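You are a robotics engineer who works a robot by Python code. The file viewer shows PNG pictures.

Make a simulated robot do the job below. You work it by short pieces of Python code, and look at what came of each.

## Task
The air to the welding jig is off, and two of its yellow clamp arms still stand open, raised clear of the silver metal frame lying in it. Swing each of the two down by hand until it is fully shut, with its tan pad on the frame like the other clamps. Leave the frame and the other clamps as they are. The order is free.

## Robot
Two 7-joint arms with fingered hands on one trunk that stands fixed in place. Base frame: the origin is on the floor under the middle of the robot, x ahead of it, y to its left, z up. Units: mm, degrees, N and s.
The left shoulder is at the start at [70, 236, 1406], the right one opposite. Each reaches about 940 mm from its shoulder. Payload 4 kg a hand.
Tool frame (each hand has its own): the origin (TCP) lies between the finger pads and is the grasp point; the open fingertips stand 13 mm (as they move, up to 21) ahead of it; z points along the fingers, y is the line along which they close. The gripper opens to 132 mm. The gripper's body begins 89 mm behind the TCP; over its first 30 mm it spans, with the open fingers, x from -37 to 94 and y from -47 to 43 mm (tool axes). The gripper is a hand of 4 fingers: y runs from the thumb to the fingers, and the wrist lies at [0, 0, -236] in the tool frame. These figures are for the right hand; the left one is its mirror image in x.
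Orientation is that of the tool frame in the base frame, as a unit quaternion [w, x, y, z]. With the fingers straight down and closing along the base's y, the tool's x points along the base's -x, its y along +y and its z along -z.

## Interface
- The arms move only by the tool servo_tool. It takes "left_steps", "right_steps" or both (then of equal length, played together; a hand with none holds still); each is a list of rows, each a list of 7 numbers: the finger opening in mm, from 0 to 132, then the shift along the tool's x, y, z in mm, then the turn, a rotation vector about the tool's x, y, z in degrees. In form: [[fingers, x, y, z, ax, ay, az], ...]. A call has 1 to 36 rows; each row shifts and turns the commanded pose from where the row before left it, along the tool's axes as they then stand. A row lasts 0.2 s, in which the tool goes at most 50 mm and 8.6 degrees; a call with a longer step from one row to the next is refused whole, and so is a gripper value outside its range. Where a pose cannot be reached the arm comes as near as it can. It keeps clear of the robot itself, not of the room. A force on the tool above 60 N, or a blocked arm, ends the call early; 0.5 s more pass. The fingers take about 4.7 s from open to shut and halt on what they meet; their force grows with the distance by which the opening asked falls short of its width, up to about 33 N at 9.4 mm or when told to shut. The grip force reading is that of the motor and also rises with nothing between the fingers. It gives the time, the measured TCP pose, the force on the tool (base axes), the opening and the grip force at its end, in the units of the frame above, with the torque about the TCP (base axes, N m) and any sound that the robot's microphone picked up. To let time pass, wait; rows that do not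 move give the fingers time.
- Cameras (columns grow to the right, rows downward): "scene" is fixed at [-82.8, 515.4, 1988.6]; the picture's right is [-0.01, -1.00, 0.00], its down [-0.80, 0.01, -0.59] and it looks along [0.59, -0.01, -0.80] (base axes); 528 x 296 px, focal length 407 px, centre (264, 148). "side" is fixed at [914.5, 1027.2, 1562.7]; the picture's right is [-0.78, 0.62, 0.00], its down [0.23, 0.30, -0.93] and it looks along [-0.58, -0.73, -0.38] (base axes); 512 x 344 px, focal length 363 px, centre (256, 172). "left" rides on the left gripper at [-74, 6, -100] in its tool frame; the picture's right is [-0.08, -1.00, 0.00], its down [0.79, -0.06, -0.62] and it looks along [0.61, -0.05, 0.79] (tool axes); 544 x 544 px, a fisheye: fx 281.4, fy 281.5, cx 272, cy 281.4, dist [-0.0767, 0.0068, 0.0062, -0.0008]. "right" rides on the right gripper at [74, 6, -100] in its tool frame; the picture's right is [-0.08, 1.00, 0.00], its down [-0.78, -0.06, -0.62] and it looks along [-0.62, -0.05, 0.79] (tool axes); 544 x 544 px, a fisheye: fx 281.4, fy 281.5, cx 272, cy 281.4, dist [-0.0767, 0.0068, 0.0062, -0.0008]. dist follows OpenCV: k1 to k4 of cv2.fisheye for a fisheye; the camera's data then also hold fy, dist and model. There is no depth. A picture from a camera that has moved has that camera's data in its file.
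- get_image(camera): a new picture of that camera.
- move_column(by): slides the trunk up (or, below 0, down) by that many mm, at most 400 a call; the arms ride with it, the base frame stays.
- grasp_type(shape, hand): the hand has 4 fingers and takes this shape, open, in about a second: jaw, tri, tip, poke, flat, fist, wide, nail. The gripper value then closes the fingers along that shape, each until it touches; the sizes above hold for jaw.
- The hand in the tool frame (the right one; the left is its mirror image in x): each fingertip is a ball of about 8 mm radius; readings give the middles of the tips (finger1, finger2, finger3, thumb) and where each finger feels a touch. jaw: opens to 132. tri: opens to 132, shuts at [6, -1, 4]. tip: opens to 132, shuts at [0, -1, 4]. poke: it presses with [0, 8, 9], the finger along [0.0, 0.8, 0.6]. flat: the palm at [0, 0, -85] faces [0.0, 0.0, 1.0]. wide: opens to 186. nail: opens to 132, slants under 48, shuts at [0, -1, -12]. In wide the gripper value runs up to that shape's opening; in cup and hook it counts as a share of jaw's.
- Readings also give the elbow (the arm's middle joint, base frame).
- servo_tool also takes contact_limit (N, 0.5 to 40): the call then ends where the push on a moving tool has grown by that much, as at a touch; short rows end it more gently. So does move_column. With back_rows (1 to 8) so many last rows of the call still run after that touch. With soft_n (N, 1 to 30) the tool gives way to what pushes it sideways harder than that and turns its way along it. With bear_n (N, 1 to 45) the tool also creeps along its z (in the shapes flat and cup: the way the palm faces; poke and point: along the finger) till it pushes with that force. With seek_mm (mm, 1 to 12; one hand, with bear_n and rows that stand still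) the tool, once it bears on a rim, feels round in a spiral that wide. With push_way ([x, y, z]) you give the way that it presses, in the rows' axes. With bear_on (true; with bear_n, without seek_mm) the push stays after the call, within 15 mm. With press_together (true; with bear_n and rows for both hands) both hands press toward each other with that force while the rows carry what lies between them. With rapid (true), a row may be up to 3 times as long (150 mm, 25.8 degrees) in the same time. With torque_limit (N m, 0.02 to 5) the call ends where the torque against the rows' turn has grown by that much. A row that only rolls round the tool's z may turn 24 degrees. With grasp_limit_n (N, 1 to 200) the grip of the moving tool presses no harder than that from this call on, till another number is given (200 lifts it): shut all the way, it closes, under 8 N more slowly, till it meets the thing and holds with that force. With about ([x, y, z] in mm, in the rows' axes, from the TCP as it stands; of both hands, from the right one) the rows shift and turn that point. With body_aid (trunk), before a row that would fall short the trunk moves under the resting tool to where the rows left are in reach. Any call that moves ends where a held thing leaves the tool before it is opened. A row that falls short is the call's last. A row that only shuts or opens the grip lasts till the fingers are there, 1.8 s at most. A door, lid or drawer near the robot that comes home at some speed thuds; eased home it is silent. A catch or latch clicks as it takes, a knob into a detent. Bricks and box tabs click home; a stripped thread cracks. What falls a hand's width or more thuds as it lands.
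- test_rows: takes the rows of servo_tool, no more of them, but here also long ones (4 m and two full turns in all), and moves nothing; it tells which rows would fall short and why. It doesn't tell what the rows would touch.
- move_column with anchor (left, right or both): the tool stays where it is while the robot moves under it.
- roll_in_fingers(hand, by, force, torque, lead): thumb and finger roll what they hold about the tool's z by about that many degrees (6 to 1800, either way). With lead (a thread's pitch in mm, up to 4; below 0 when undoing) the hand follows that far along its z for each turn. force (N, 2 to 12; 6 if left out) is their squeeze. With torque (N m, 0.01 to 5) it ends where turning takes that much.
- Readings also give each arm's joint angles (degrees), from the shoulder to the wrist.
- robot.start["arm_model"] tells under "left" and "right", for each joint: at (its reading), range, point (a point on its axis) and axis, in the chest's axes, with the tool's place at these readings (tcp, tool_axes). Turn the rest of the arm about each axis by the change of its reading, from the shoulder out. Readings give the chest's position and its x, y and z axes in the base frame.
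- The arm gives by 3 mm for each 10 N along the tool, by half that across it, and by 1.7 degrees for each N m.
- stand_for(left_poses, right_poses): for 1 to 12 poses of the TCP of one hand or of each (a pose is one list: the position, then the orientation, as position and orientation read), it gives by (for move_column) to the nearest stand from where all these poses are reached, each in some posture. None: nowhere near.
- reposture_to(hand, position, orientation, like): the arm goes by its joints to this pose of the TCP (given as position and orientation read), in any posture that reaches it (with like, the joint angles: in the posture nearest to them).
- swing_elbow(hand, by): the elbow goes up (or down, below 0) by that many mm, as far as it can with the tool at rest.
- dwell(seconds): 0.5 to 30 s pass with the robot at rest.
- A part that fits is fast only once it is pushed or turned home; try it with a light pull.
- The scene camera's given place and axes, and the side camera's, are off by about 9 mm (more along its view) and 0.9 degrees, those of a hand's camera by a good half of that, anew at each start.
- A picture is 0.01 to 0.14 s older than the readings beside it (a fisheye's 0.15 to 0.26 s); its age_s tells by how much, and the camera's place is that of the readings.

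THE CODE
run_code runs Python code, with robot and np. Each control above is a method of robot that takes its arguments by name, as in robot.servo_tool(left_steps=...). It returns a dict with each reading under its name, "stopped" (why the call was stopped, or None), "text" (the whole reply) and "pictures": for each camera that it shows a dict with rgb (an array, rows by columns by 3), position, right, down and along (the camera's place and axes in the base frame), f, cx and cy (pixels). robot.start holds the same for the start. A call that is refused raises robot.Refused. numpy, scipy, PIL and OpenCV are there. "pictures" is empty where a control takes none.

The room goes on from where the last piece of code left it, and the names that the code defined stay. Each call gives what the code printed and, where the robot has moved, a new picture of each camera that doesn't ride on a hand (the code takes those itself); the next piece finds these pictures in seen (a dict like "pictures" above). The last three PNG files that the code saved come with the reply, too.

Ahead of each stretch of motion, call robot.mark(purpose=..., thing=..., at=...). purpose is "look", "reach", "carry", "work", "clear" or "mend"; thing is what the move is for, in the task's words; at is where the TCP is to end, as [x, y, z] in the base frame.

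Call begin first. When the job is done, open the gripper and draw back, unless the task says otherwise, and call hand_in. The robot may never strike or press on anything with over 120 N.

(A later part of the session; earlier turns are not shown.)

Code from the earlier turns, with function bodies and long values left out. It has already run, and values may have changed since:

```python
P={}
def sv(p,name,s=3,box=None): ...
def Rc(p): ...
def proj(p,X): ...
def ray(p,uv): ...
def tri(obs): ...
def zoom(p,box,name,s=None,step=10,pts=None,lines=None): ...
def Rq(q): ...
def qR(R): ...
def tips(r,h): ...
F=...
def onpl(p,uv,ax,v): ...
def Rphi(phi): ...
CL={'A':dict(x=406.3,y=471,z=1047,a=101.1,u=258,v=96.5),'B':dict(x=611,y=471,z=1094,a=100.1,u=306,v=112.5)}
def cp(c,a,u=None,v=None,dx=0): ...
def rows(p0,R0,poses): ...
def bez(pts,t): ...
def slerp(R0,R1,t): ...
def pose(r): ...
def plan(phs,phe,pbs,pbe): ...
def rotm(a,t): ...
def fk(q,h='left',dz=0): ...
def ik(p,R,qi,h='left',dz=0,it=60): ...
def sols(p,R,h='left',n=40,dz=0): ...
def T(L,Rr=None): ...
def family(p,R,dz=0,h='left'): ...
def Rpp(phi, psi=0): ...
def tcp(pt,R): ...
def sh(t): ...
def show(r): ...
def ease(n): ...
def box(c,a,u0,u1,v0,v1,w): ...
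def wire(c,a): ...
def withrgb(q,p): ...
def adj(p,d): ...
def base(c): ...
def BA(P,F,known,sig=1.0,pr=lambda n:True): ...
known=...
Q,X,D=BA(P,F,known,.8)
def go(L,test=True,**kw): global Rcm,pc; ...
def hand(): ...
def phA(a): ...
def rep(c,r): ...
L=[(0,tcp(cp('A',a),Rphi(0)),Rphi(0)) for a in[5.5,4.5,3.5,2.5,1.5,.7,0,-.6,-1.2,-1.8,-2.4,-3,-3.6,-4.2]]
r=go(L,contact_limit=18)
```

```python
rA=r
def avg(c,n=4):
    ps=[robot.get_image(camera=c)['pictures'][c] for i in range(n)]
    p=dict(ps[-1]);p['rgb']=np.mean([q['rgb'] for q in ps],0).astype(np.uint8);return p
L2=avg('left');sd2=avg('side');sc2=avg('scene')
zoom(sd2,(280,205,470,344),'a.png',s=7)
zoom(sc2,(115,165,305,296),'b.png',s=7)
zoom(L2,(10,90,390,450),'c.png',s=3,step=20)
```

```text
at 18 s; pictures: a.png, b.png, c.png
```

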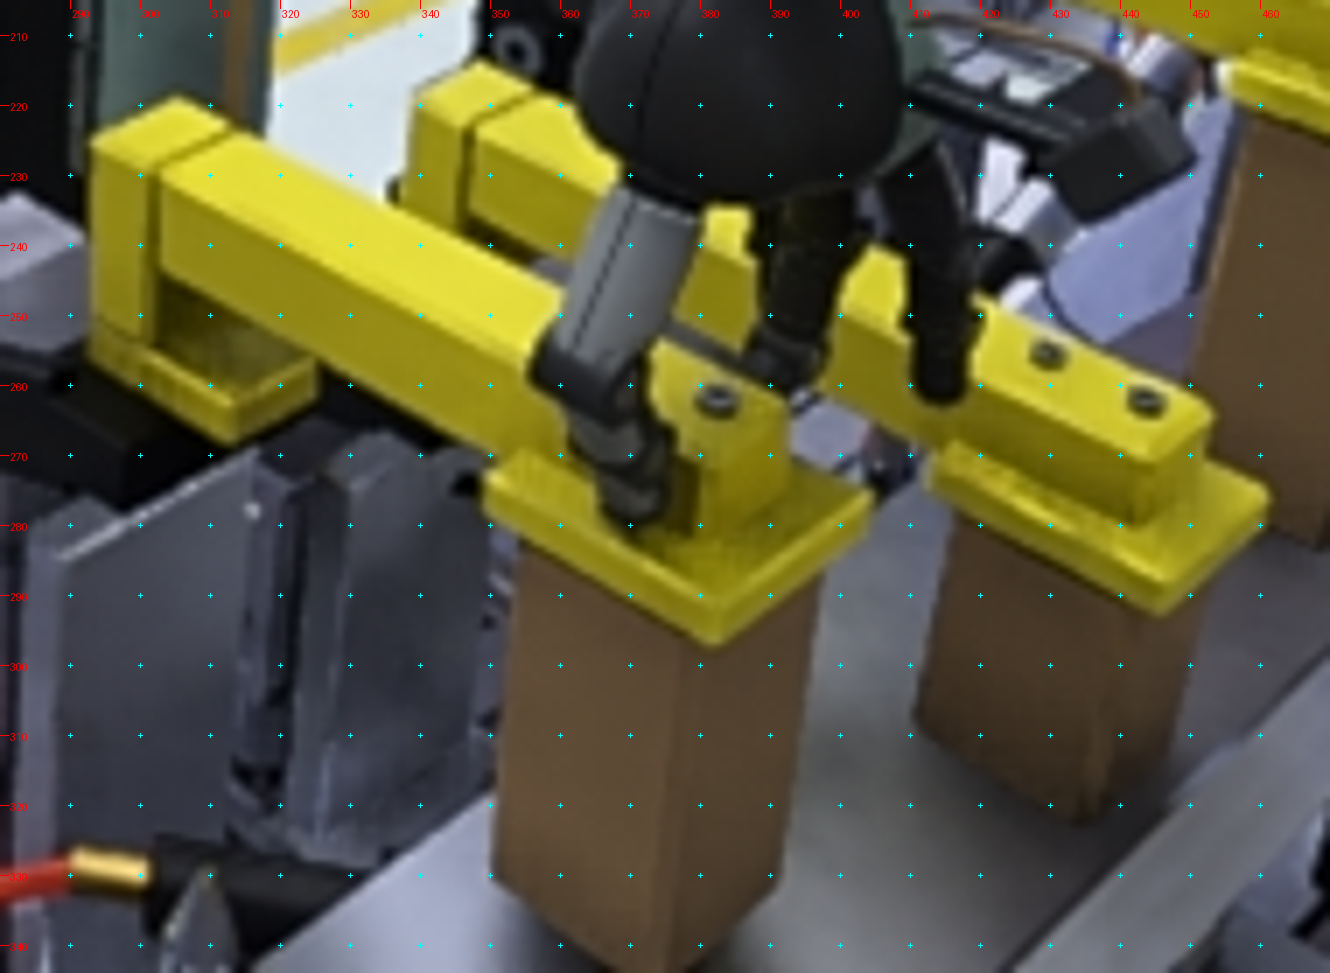

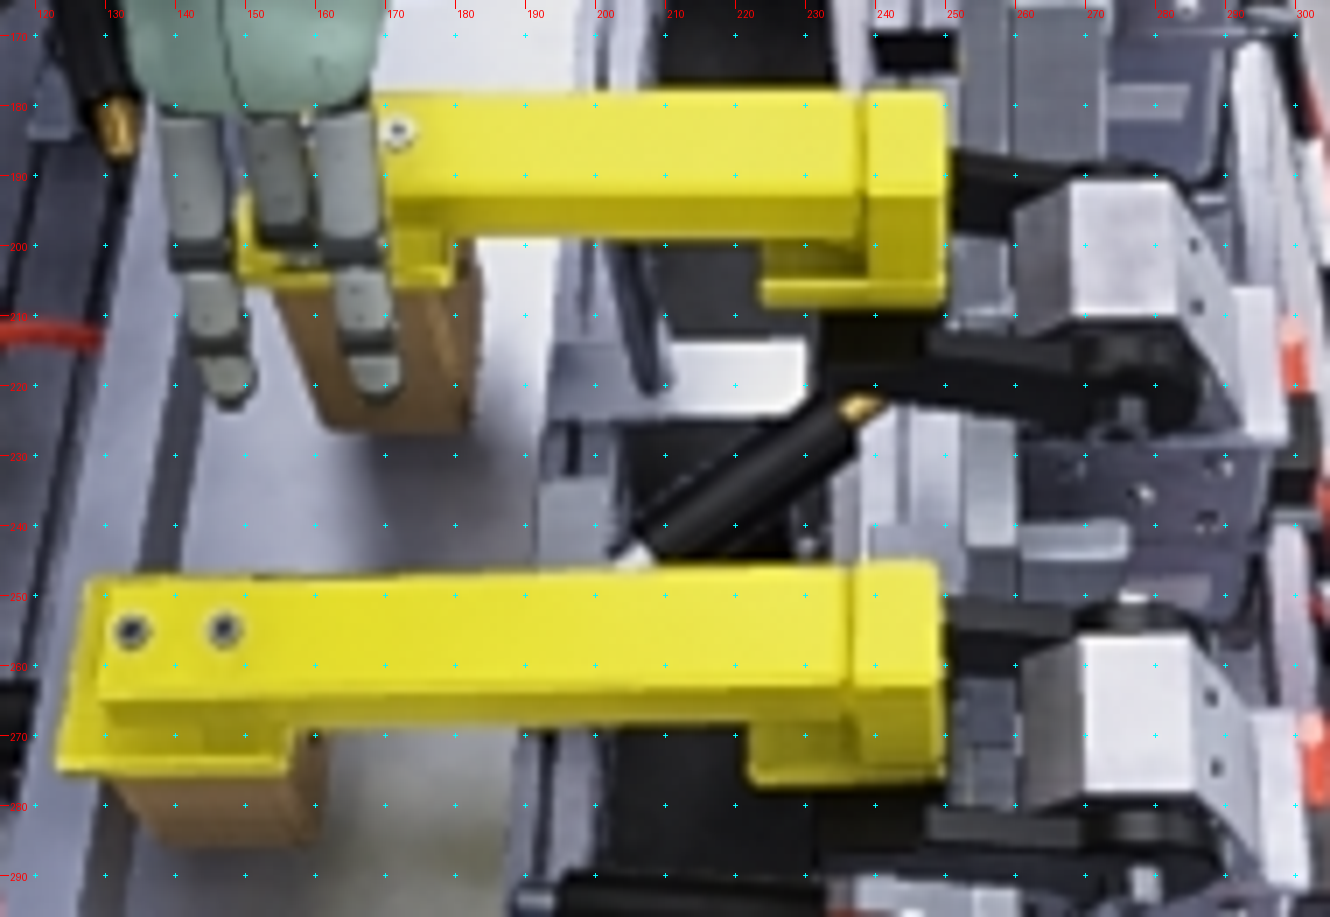

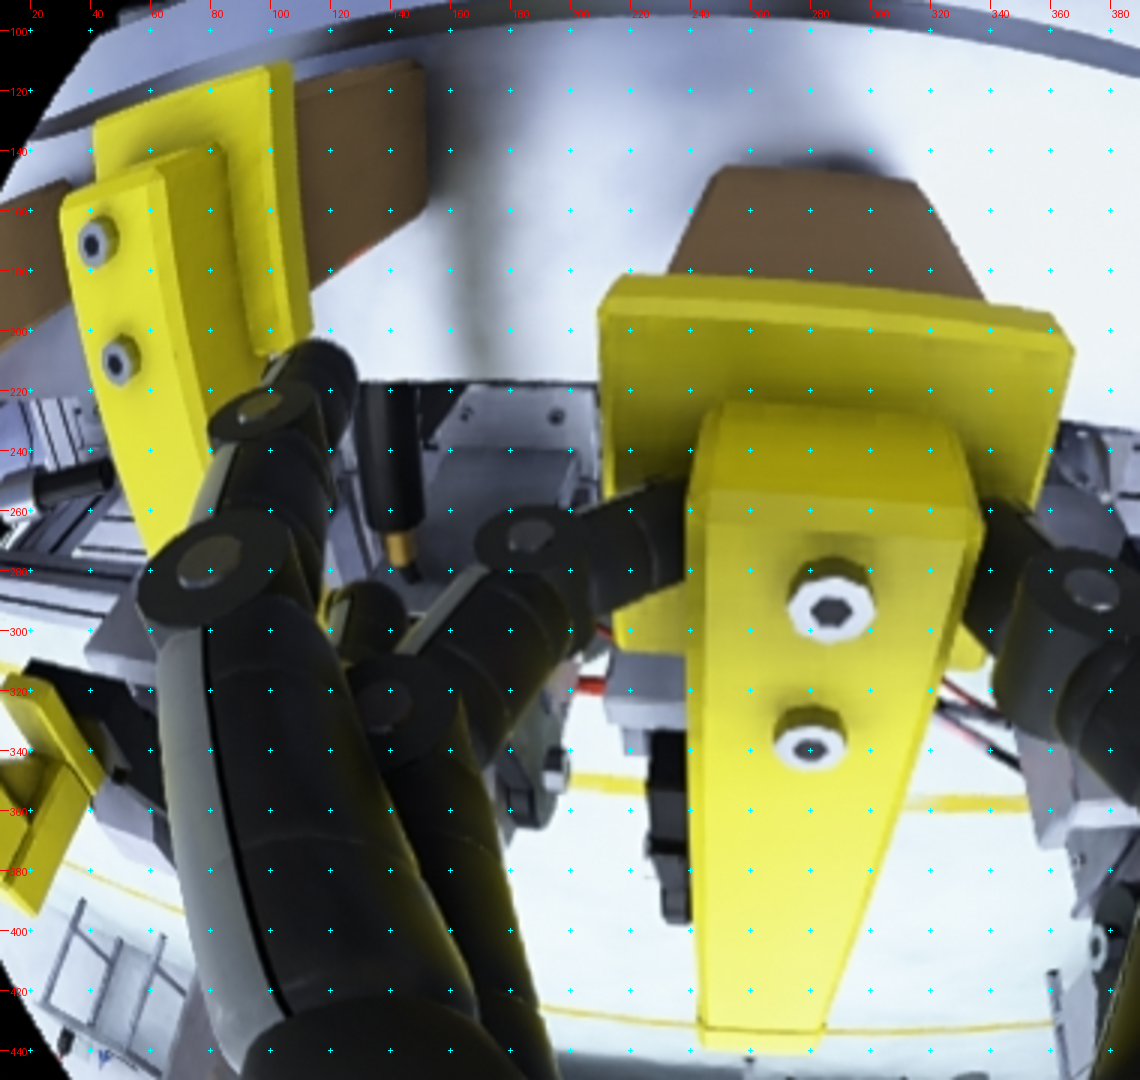

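```python
from scipy.ndimage import map_coordinates
def edge(p,a,b,w=2.5,ch=(.5,.5,0)):
    I=p['rgb'].astype(float)@np.array(ch);a=np.array(a,float);b=np.array(b,float);d=(b-a)/np.linalg.norm(b-a);n=np.array([-d[1],d[0]]);o=[]
    s=np.linspace(-w,w,41)
    for t in np.linspace(0,1,int(np.linalg.norm(b-a))):
        c=a+(b-a)*t;q=c+s[:,None]*n;v=map_coordinates(I,[q[:,1]-.5,q[:,0]-.5],order=3);g=np.abs(np.gradient(v));g=np.maximum(g-.5*g.max(),0)
        o.append(c+n*(s@g)/g.sum())
    return np.array(o)
def slope(p,q,a,b,x,**k):
    e=edge(p,a,b,**k);W=np.array([q['position']+ray(q,u)*(x-q['position'][0])/ray(q,u)[0] for u in e]);c=np.polyfit(W[:,1],W[:,2],1)
    return round(float(np.degrees(np.arctan(c[0]))),2),round(float(np.polyval(c,600)),1),round(float(np.std(W[:,2]-np.polyval(c,W[:,1]))),2)
q=Q['side']
print('A',slope(sd2,q,(305,245),(348,268.5),424),slope(sd2,q,(315,224.5),(358,245.5),388),slope(sd2,q,(305,230.7),(354,255.7),424))
print('C',slope(P['side'],q,(349,236),(410,268.5),275),slope(P['side'],q,(358,218),(450,261),239),slope(P['side'],q,(350,225),(438,268.5),275))
print('D',slope(P['side'],q,(397,192),(453,213.5),91),slope(P['side'],q,(405,176.5),(490,204),55),slope(P['side'],q,(398,181.5),(484,211),91))
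q2=adj(L2,D['left'])
print('As1',tri([(q,(382.5,262)),(q2,(286.7,293.5))]),'As2',tri([(Q['scene'],(171.8,183.5)),(q2,(280,339.7))]))
print('Cs1',tri([(q,(443.5,262.3)),(q2,(40.5,171.3))]))
print('Ar+',tri([(q,(293,224.5)),(Q['scene'],(250,177.5)),(q2,(283,440.5))]),'Ar-',tri([(q,(305.5,218.7)),(Q['scene'],(250.3,192.7)),(q2,(243.5,439))]))
print('Apad',onpl(q,(350,330.5),0,436),onpl(Q['scene'],(161.5,226.5),0,376),tri([(Q['scene'],(160.5,226)),(q2,(250,146)),(q,(391,331))]))
print('Cpad',tri([(q,(434,323)),(q2,(150,110))]),tri([(q,(410.5,308)),(q2,(152,160))]))
```

```text
A (2.0, 1135.7, 0.43) (2.31, 1168.7, 1.06) (2.78, 1165.7, 0.5)
C (0.13, 1097.2, 1.45) (0.13, 1131.1, 0.89) (0.43, 1127.6, 0.69)
D (-0.08, 1159.6, 1.7) (0.13, 1193.6, 1.65) (0.32, 1190.3, 0.34)
As1 (array([ 405.2,  737.5, 1176.4]), [array([0.4, 0.7]), array([-0.5,  3.7])]) As2 (array([ 406.7,  708.4, 1173.7]), [array([-0.1,  0.5]), array([2.1, 1.4])])
Cs1 (array([ 270.2,  784.4, 1144.1]), [array([ 0.4, -0.1]), array([1. , 0.5])])
Ar+ (array([ 425.7,  532.7, 1164.3]), [array([-0.7,  0.5]), array([-0.5,  0.2]), array([-1.1,  1.2])]) Ar- (array([ 386.2,  531.6, 1163.9]), [array([-0.5,  0.6]), array([-0.3, -0. ]), array([-1.2,  1. ])])
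Apad [ 436.   710.6 1020.1] [ 376.   757.6 1019.4] (array([ 377.5,  761.2, 1020.6]), [array([-0.5, -0.2]), array([-1.2,  2.4]), array([0.3, 0.8])])
Cpad (array([ 287.3,  800. , 1017.2]), [array([0.8, 0.1]), array([0.7, 1.1])]) (array([ 288.9,  750.7, 1019.5]), [array([0.6, 0.3]), array([0.4, 1.1])])
at 18 s; pictures: none, as the robot has not moved
```

```python
robot.mark(purpose='work',thing='near open yellow clamp arm',at=[407.,735.,1146.])
r=robot.servo_tool(left_steps=[[0,0,0,0,0,0,0]]*5,bear_n=38,bear_on=True);show(r);rep('A',r)
def slA(p):
    return slope(p,q,(305,246),(348,270.5),424,w=4),slope(p,q,(315,225.5),(358,247.5),388,w=4),slope(p,q,(306,232),(354,257.7),424,w=4)
sd3=avg('side');print(slA(sd3));zoom(sd3,(280,205,470,344),'a.png',s=7)
L3=avg('left');zoom(L3,(10,90,390,450),'c.png',s=3,step=20)
```

```text
clock: 18.9
left_position: [407.2, 733.4, 1157.1]
left_orientation: [-0.005, 0.707, -0.707, -0.002]
left_ft_force: [-1.7, 2.0, 35.6]
left_mean force: [-1.98, 0.89, 26.68]
left_still pressing with: 38
left_moment: [-0.04, 0.04, 0.09]
left_gripper_width: 35.1
left_gripper_force: 32.9
left_shape: tip
left_fingertips: [[-22.9, 79.2, 3.1], [0.0, 23.9, 3.6], [23.0, 79.2, 2.4], [0.5, -24.6, 2.1]]
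left_touch: [-, [-0.6, 20.2, 6.0], -, [-0.8, -21.2, 4.9]]
left_joint angles: [128.6, 35.4, 121.3, 69.3, 43.8, 46.4, -26.1]
left_elbow: [290.5, 459.9, 1564.3]
left joints allow a turn about the tool's z of: [170.0, -240.0]
trunk travel left (down, up): [-885.0, 55.0]
chest position: [-1.3, -2.3, 1405.4]
pinch [ 407.6  733.2 1154.2] r 279.4 of 277.6 angle 1.1 F radial 15.1 F against 32.3
((1.82, 1135.8, 0.52), (2.41, 1168.7, 0.8), (2.96, 1165.6, 0.76))
at 19 s; pictures: scene, side, a.png, c.png
```

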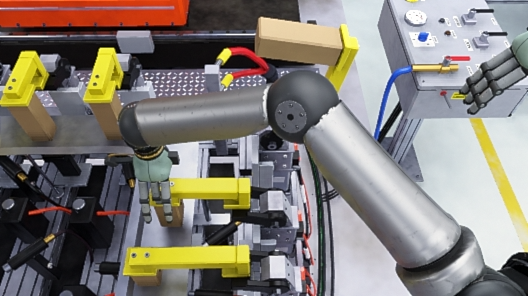

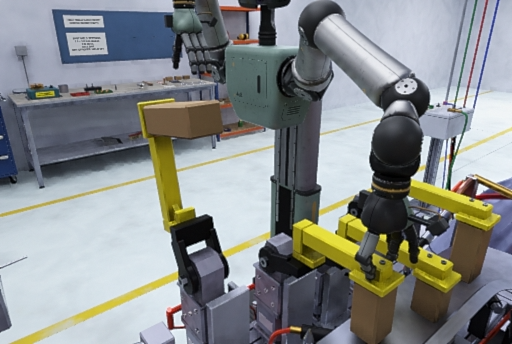

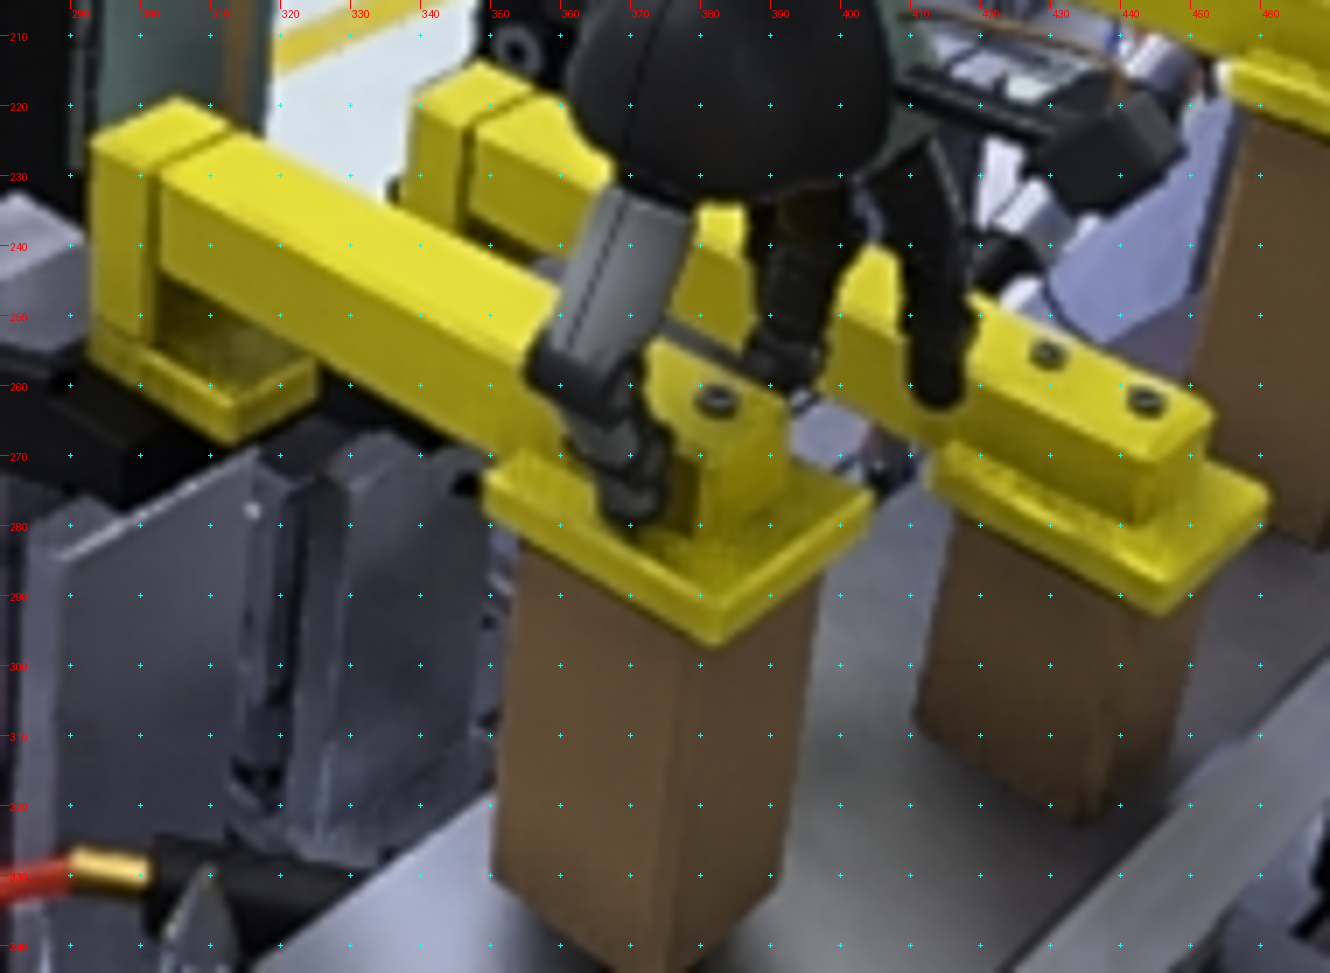

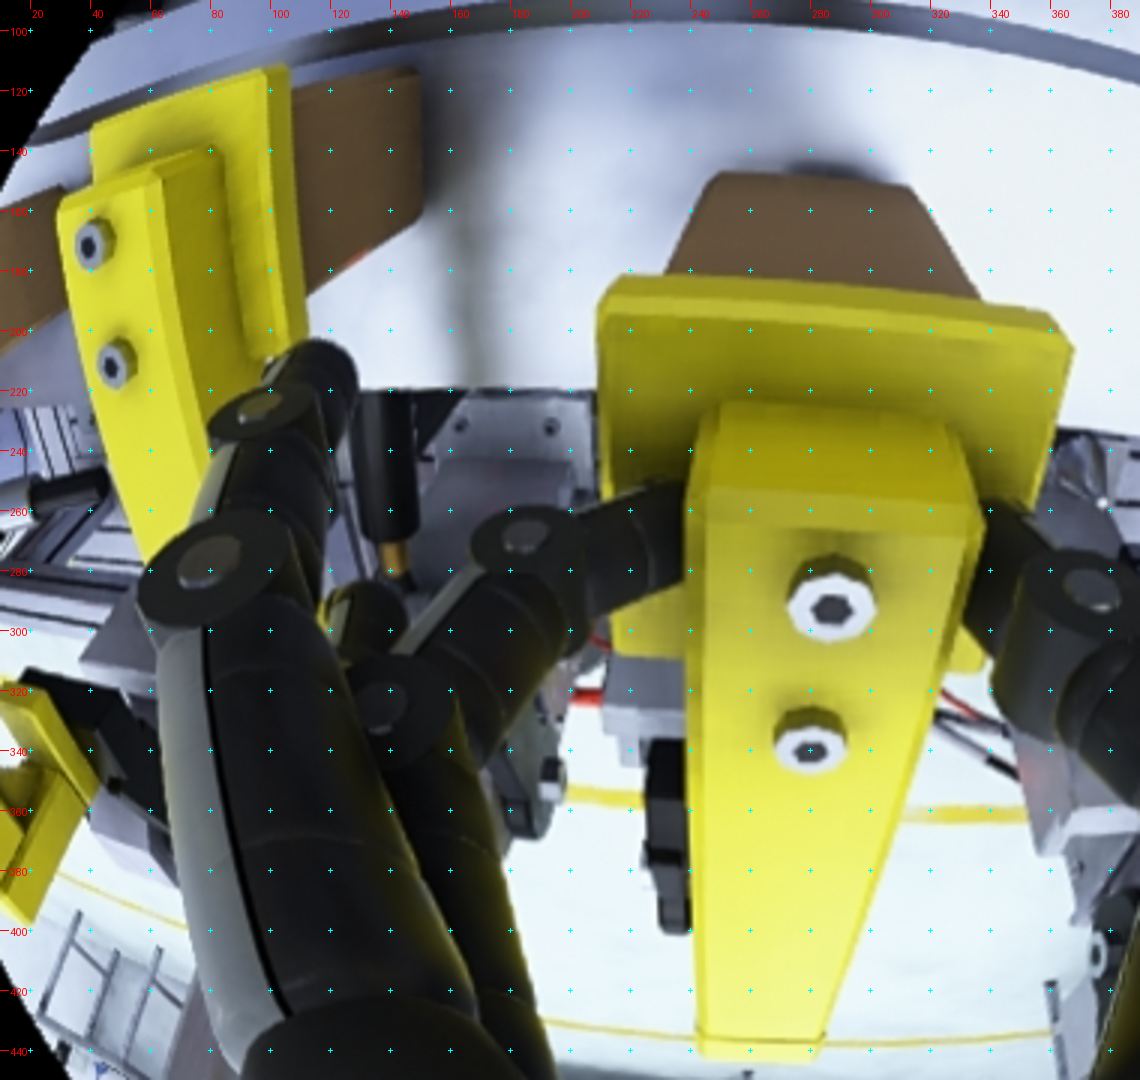

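```python
P['left2']=L2
tA=tips(rA,'left')
F['Cs1']['left2']=(40.5,171.3);F['Cs2']['left2']=(48.3,211.5)
F['As1']=dict(side=(382.5,262),left2=(286.7,293.5));F['As2']=dict(scene=(171.8,183.5),left2=(280,339.7))
F['A2r+']=dict(side=(293,224.5),scene=(250,177.5),left2=(283,440.5));F['A2r-']=dict(side=(305.5,218.7),scene=(250.3,192.7),left2=(243.5,439))
F['A2pl+']=dict(side=(382,291.5),left2=(368,205.5));F['A2pl-']=dict(side=(404.7,275.5),left2=(209,192),scene=(149,203))
F['Cpl+']=dict(side=(446,288.5),left2=(99,111));F['Cpl-']=dict(side=(461.5,275),left2=(41,131),scene=(123,273))
F['A2pad-']=dict(scene=(160.5,226),left2=(250,146),side=(391,331))
F['Cpad++']=dict(side=(434,323),left2=(150,110));F['Cpad+-']=dict(side=(410.5,308),left2=(152,160),left=(178,183))
known+=[('scene',tA[0],(148,219)),('scene',tA[2],(168.5,218.5)),('side',tA[0],(414.5,259))]
Q,X,D=BA(P,F,known,.8,pr=lambda n:n[0] in 'CD' or n[:2] in('A2','As') or 'Bp' in n)
q=Q['side']
def enh(p,g=.55):
    p=dict(p);p['rgb']=(255*(p['rgb']/255.)**g).astype(np.uint8);return p
zoom(enh(sd3),(300,260,490,344),'a.png',s=8)
zoom(sc2,(120,110,220,296),'b.png',s=6)
zoom(L2,(100,40,544,260),'c.png',s=3,step=20)
```

```text
[[ 0.23  5.76 18.77 -0.45  0.47  0.22]
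 [-5.35 -1.93 12.26  0.01  0.19 -0.15]
 [-4.36 -0.84  4.04  0.25 -0.35 -0.2 ]
 [-2.45  0.07 -1.84  0.11 -0.08  0.07]]
Cs1 [ 255.5  782.3 1132. ] [0.2, 0.5, 0.5, 0.4]
Cs2 [ 255.7  754.3 1132.4] [0.1, 0.3, 0.4, 0.2]
Ds1 [  69.6  772.3 1194.6] [0.1, 0.1]
Ds2 [  71.2  744.  1194.8] [0.1, 0.1]
Cr+ [ 275.1  537.3 1127.3] [0.3, 0.7, 0.6]
Cr- [ 235.   536.2 1125.7] [0.5, 0.7, 0.2]
Dr+ [  88.1  536.5 1186.2] [0.5, 0.4]
Dr- [  47.3  536.4 1186.5] [0.0, 0.0]
Bp-+ [ 576.1  330.1 1416.1] [1.0, 0.6]
Dhub+ [ 124.1  474.7 1067.3] [0.1, 0.1]
Chead++ [ 282.2  492.  1048.5] [0.6, 0.8, 0.6]
Chead+- [ 282.5  454.  1045.1] [0.5, 1.0, 0.8]
Chead-- [ 229.5  452.9 1041.3] [0.8, 0.9, 0.3]
Bpad t+ [ 644.7  506.9 1442.5] [1.2, 0.8]
Bpad t- [ 583.4  506.4 1442.4] [0.5, 0.4]
Bpad b- [ 584.1  515.5 1390.2] [0.0, 0.0]
As1 [ 405.5  738.1 1174.9] [0.5, 0.1]
As2 [ 405.7  710.3 1174.5] [0.3, 0.1]
A2r+ [ 426.4  533.9 1162.9] [0.5, 0.4, 0.2]
A2r- [ 386.9  532.8 1162.7] [0.4, 0.5, 0.3]
A2pl+ [ 439.8  765.7 1145.1] [0.6, 0.2]
A2pl- [ 371.   765.5 1145.3] [0.1, 0.2, 1.3]
Cpl+ [ 287.9  809.3 1102.5] [0.8, 0.3]
Cpl- [ 227.7  808.9 1102.4] [0.7, 0.2, 0.3]
A2pad- [ 377.7  763.1 1017. ] [0.5, 0.1, 0.1]
Cpad++ [ 281.8  801.  1007.7] [0.5, 0.3]
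Cpad+- [ 282.   749.1 1007.3] [0.5, 0.4, 0.6]
[(0.2, -0.2), (-0.2, -0.5), (-0.8, -0.2), (0.5, -0.7), (-1.0, -0.1), (-1.7, 0.0), (-1.7, -0.1), (0.5, 0.3), (0.3, -0.8), (-0.5, 0.8), (-0.3, -0.2), (-0.1, -0.3), (0.3, 0.1), (-1.0, 0.1), (-0.7, 0.1), (0.1, -0.0), (0.5, -0.1), (-0.6, 0.8)]
at 19 s; pictures: a.png, b.png, c.png
```

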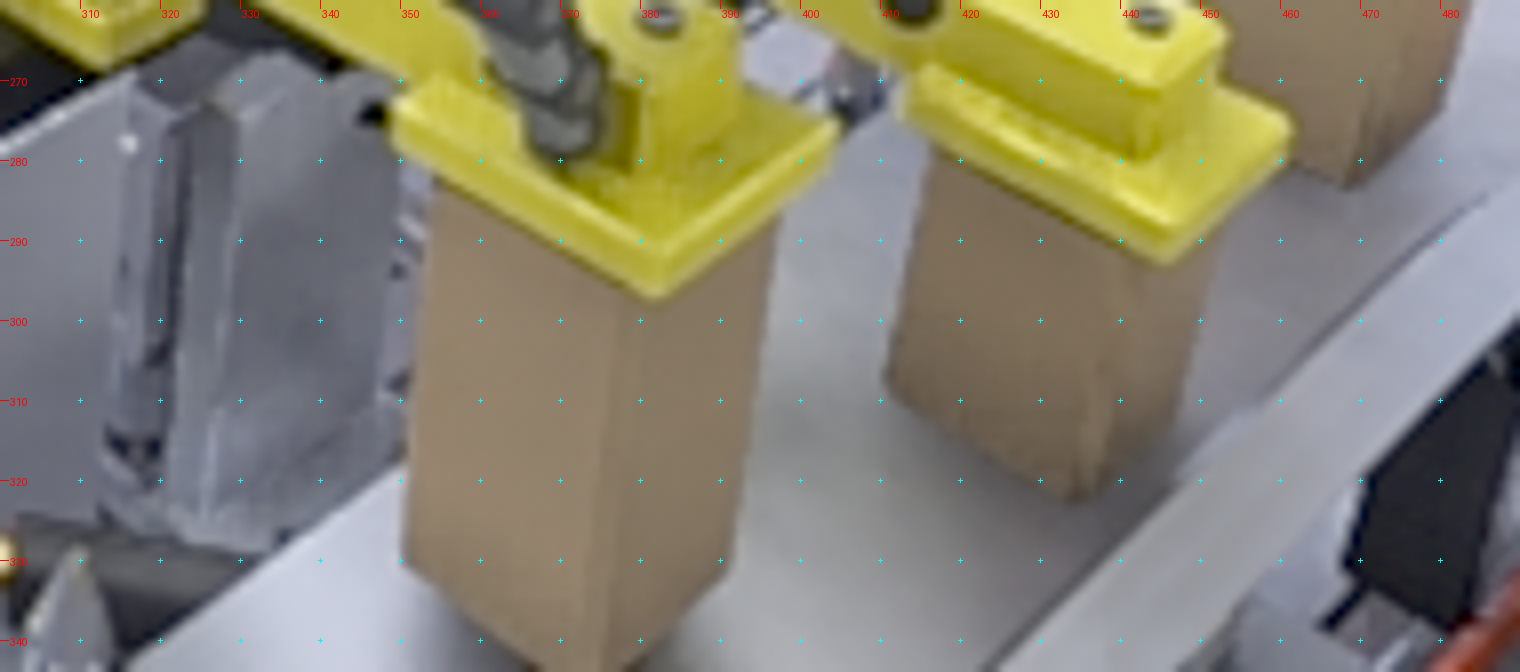

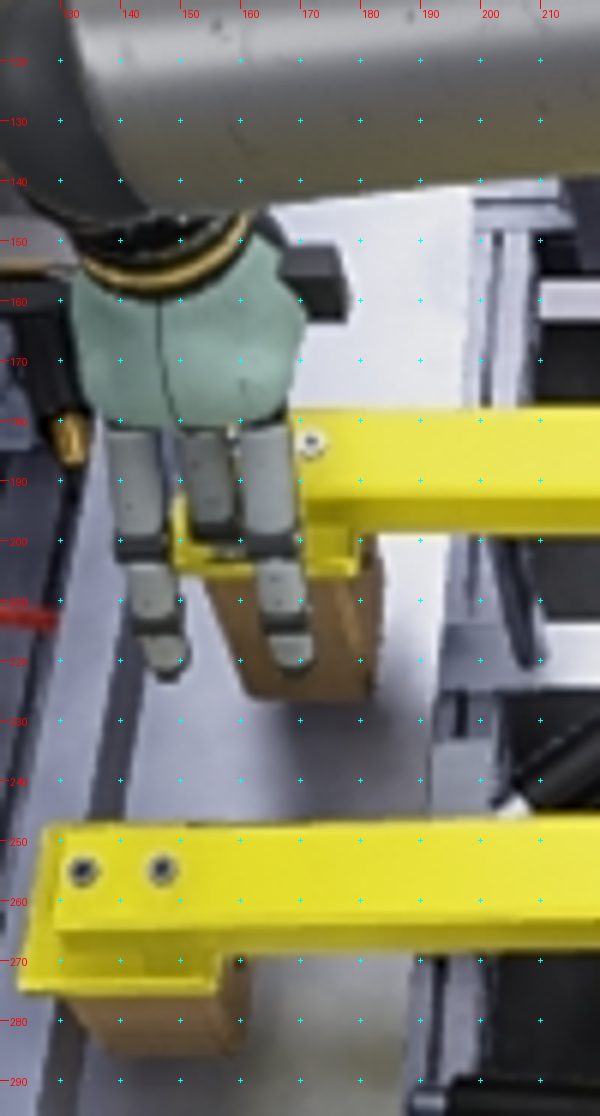

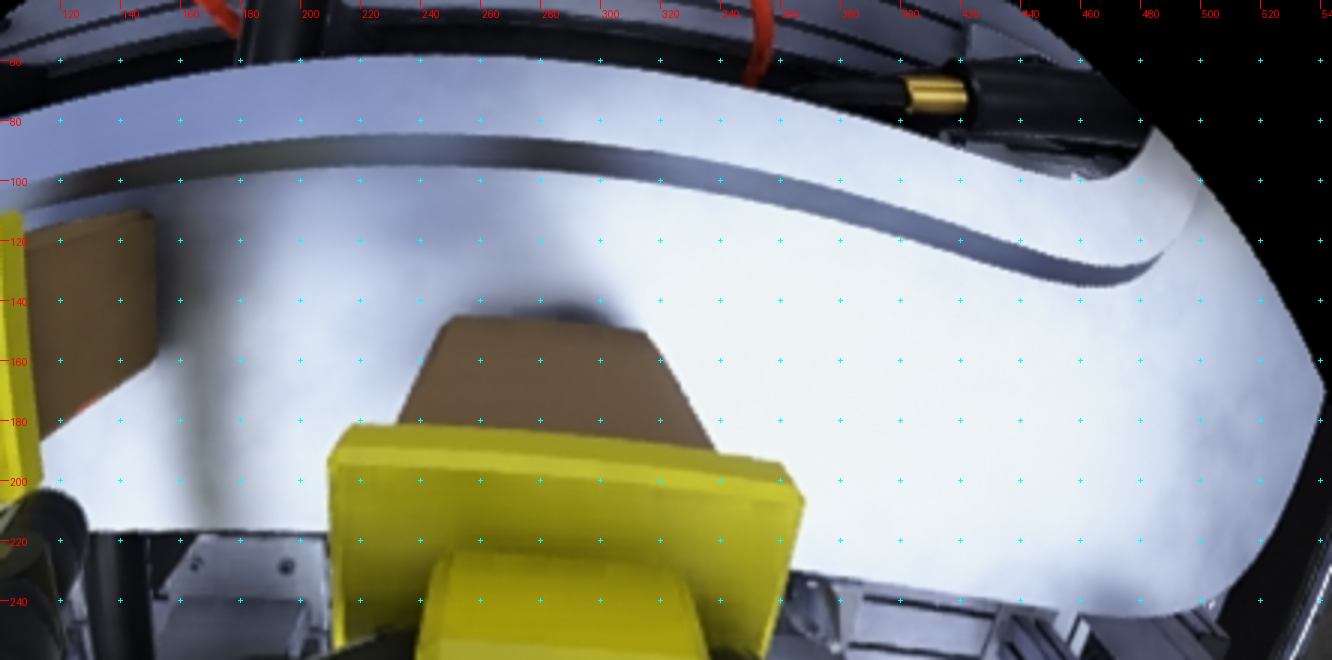

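```python
def onz(qq,E,z): return np.array([qq['position']+ray(qq,u)*(z-qq['position'][2])/ray(qq,u)[2] for u in E])
Es=edge(P['side'],(319,342),(385,293.5),w=3,ch=(.3,.3,.3))
El=np.r_[edge(L2,(132,217),(205,218),w=3,ch=(.3,.3,.3)),edge(L2,(368,230.5),(470,244),w=3,ch=(.3,.3,.3))]
Ec=edge(P['scene'],(191,244),(198.5,140),w=2,ch=(.3,.3,.3))
for z in(1003,1007,1012,1017):
    print(z)
    for n,qq,E in(('side',Q['side'],Es),('l2',Q['left2'],El),('scene',Q['scene'],Ec)):
        W=onz(qq,E,z);c=np.polyfit(W[:,0],W[:,1],1);print('  ',n,W[:,0].min().round(),W[:,0].max().round(),np.polyval(c,[300,400,500]).round(1))
print(slA(sd3),slope(P['side'],q,(349,236),(410,268.5),274),slope(P['side'],q,(358,218),(450,261),237),slope(P['side'],q,(350,225),(438,268.5),274))
zoom(enh(sd3,.45),(250,215,370,310),'a.png',s=10)
```

```text
1003
   side 277.0 496.0 [684.8 685.3 685.7]
   l2 249.0 658.0 [684.5 685.1 685.6]
   scene 333.0 660.0 [683.9 684.5 685.2]
1007
   side 282.0 499.0 [687.1 687.6 688.1]
   l2 251.0 653.0 [686.4 687.  687.5]
   scene 331.0 657.0 [683.2 683.8 684.5]
1012
   side 288.0 502.0 [690.  690.5 691. ]
   l2 254.0 648.0 [688.8 689.4 689.9]
   scene 329.0 653.0 [682.3 683.  683.6]
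1017
   side 293.0 506.0 [693.  693.5 694. ]
   l2 257.0 643.0 [691.2 691.8 692.3]
   scene 327.0 649.0 [681.5 682.1 682.7]
((1.7, 1132.1, 0.53), (2.32, 1165.6, 0.81), (2.85, 1162.3, 0.77)) (0.03, 1093.3, 1.47) (0.05, 1127.1, 0.9) (0.34, 1124.0, 0.7)
at 19 s; pictures: a.png
```

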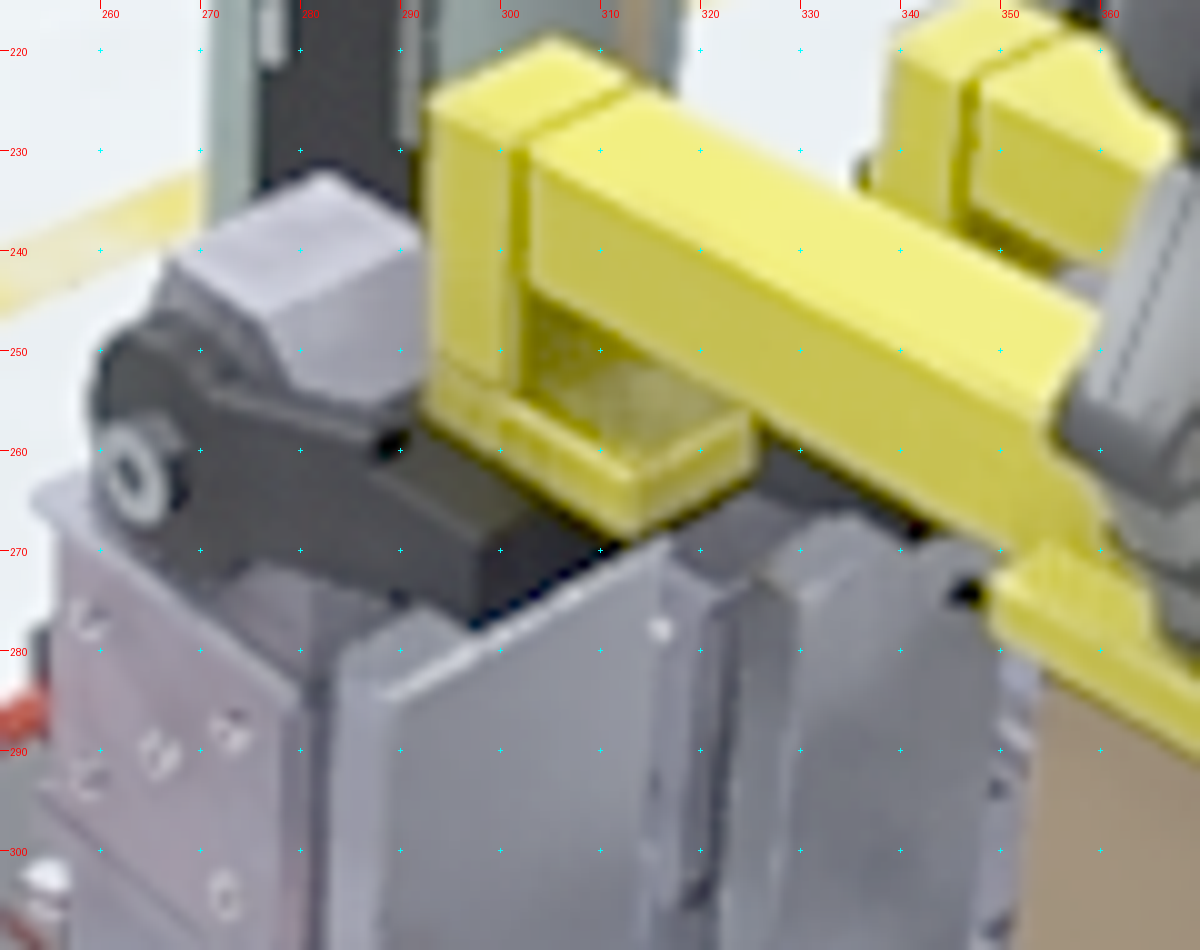

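```python
r=robot.servo_tool(left_steps=[[0,0,0,0,0,0,0]]*6,bear_n=45,bear_on=True,push_way=[-0.3,0,0.954]);show(r);rep('A',r)
sd4=avg('side');print(slA(sd4));zoom(sd4,(280,205,470,344),'a.png',s=7)
```

```text
clock: 20.4
left_position: [407.3, 733.6, 1156.4]
left_orientation: [0.008, -0.706, 0.708, 0.003]
left_ft_force: [-3.8, -0.4, 47.5]
left_mean force: [-3.02, 0.02, 43.58]
left_still pressing with: 45
left_moment: [0.03, 0.03, 0.09]
left_gripper_width: 36.7
left_gripper_force: 32.3
left_shape: tip
left_fingertips: [[-22.9, 79.2, 3.1], [0.4, 24.1, 3.1], [23.0, 79.2, 2.4], [0.4, -24.1, 2.0]]
left_touch: [-, [-0.9, 21.1, 5.9], -, [-2.5, -20.3, 4.9]]
left_joint angles: [128.3, 35.7, 121.6, 68.7, 43.8, 46.3, -26.0]
left_elbow: [290.8, 459.3, 1558.8]
left joints allow a turn about the tool's z of: [170.0, -230.0]
trunk travel left (down, up): [-885.0, 55.0]
chest position: [-0.9, -4.8, 1405.3]
pinch [ 407.3  733.2 1153.8] r 279.3 of 277.6 angle 1.0 F radial 17.3 F against 44.2
((1.73, 1132.0, 0.6), (2.05, 1165.8, 1.02), (2.69, 1162.3, 0.81))
at 20 s; pictures: scene, side, a.png
```

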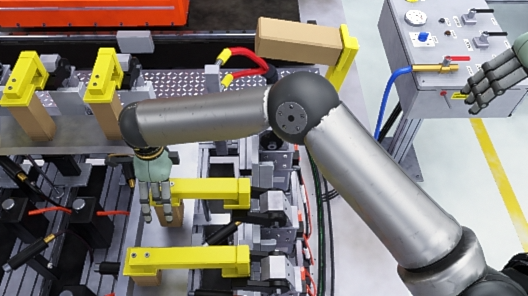

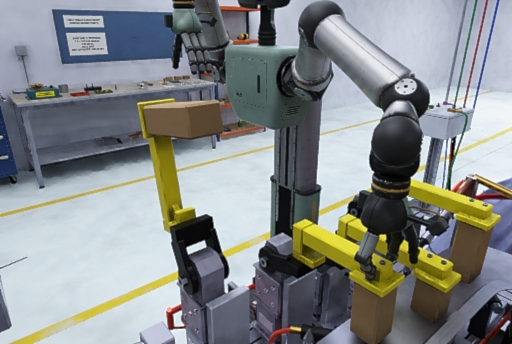

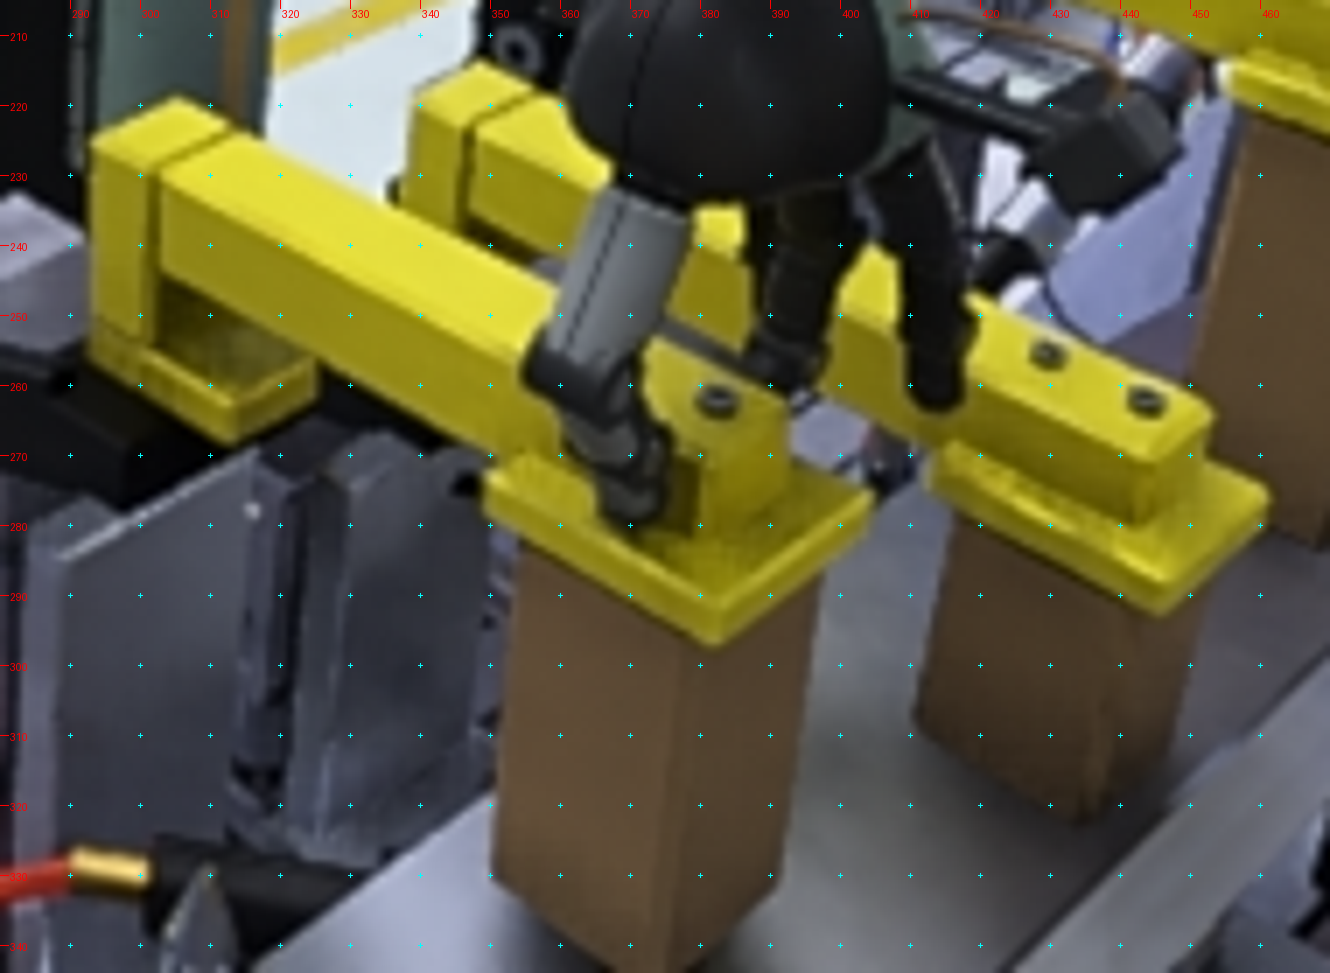

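```python
for p in(sd2,sd3,sd4):
    print(edge(p,(355,282),(378,295),w=2.5).mean(0).round(2),edge(p,(385,295),(395,287),w=2.5).mean(0).round(2),edge(p,(420,280),(442,291),w=2.5).mean(0).round(2))
print('grey plate +x+y',tri([(q,(288,285)),(Q['scene'],(252.5,209)),(Q['left'],(283,116))]))
print('grey plate -x+y',tri([(q,(316.5,269)),(Q['scene'],(252.5,243)),(Q['left'],(281,163.5))]))
print('cross',[onpl(q,uv,0,446) for uv in[(297.5,278),(297.5,269),(290,274),(277,271)]], onpl(Q['scene'],(232,220),0,366))
print('C cross',[onpl(q,uv,0,296) for uv in[(341,269),(341.5,262)]])
print('C grey',tri([(q,(329,275)),(Q['left'],(276,179))]))
zoom(enh(P['side'],.45),(250,215,380,320),'a.png',s=10)
ri=adj(avg('right'),D['right']);zoom(enh(ri,.7),(400,60,544,280),'b.png',s=6)
zoom(enh(avg('scene'),.5),(210,170,310,296),'c.png',s=10)
```

```text
[366.5  288.49] [390.39 291.49] [431.09 285.32]
[366.5  288.49] [390.28 291.35] [431.09 285.33]
[366.5  288.51] [390.28 291.34] [431.09 285.33]
grey plate +x+y (array([ 430.8,  531.9, 1001.7]), [array([-0.4,  0.8]), array([-0.7, -0.9]), array([0.9, 1.7])])
grey plate -x+y (array([ 331.4,  530.1, 1002.1]), [array([ 0.1, -0.4]), array([0.2, 0.4]), array([-0.4, -0.7])])
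cross [array([ 446. ,  575.9, 1058.6]), array([ 446. ,  574.4, 1081. ]), array([ 446. ,  552.9, 1055. ]), array([ 446. ,  510.9, 1037.7])] [ 366.   579.1 1065.4]
C cross [array([ 296. ,  576.2, 1011.8]), array([ 296. ,  575.4, 1031.7])]
C grey (array([283.4, 534.4, 962.5]), [array([ 0.5, -0.1]), array([ 0.5, -0.4])])
at 20 s; pictures: a.png, b.png, c.png
```

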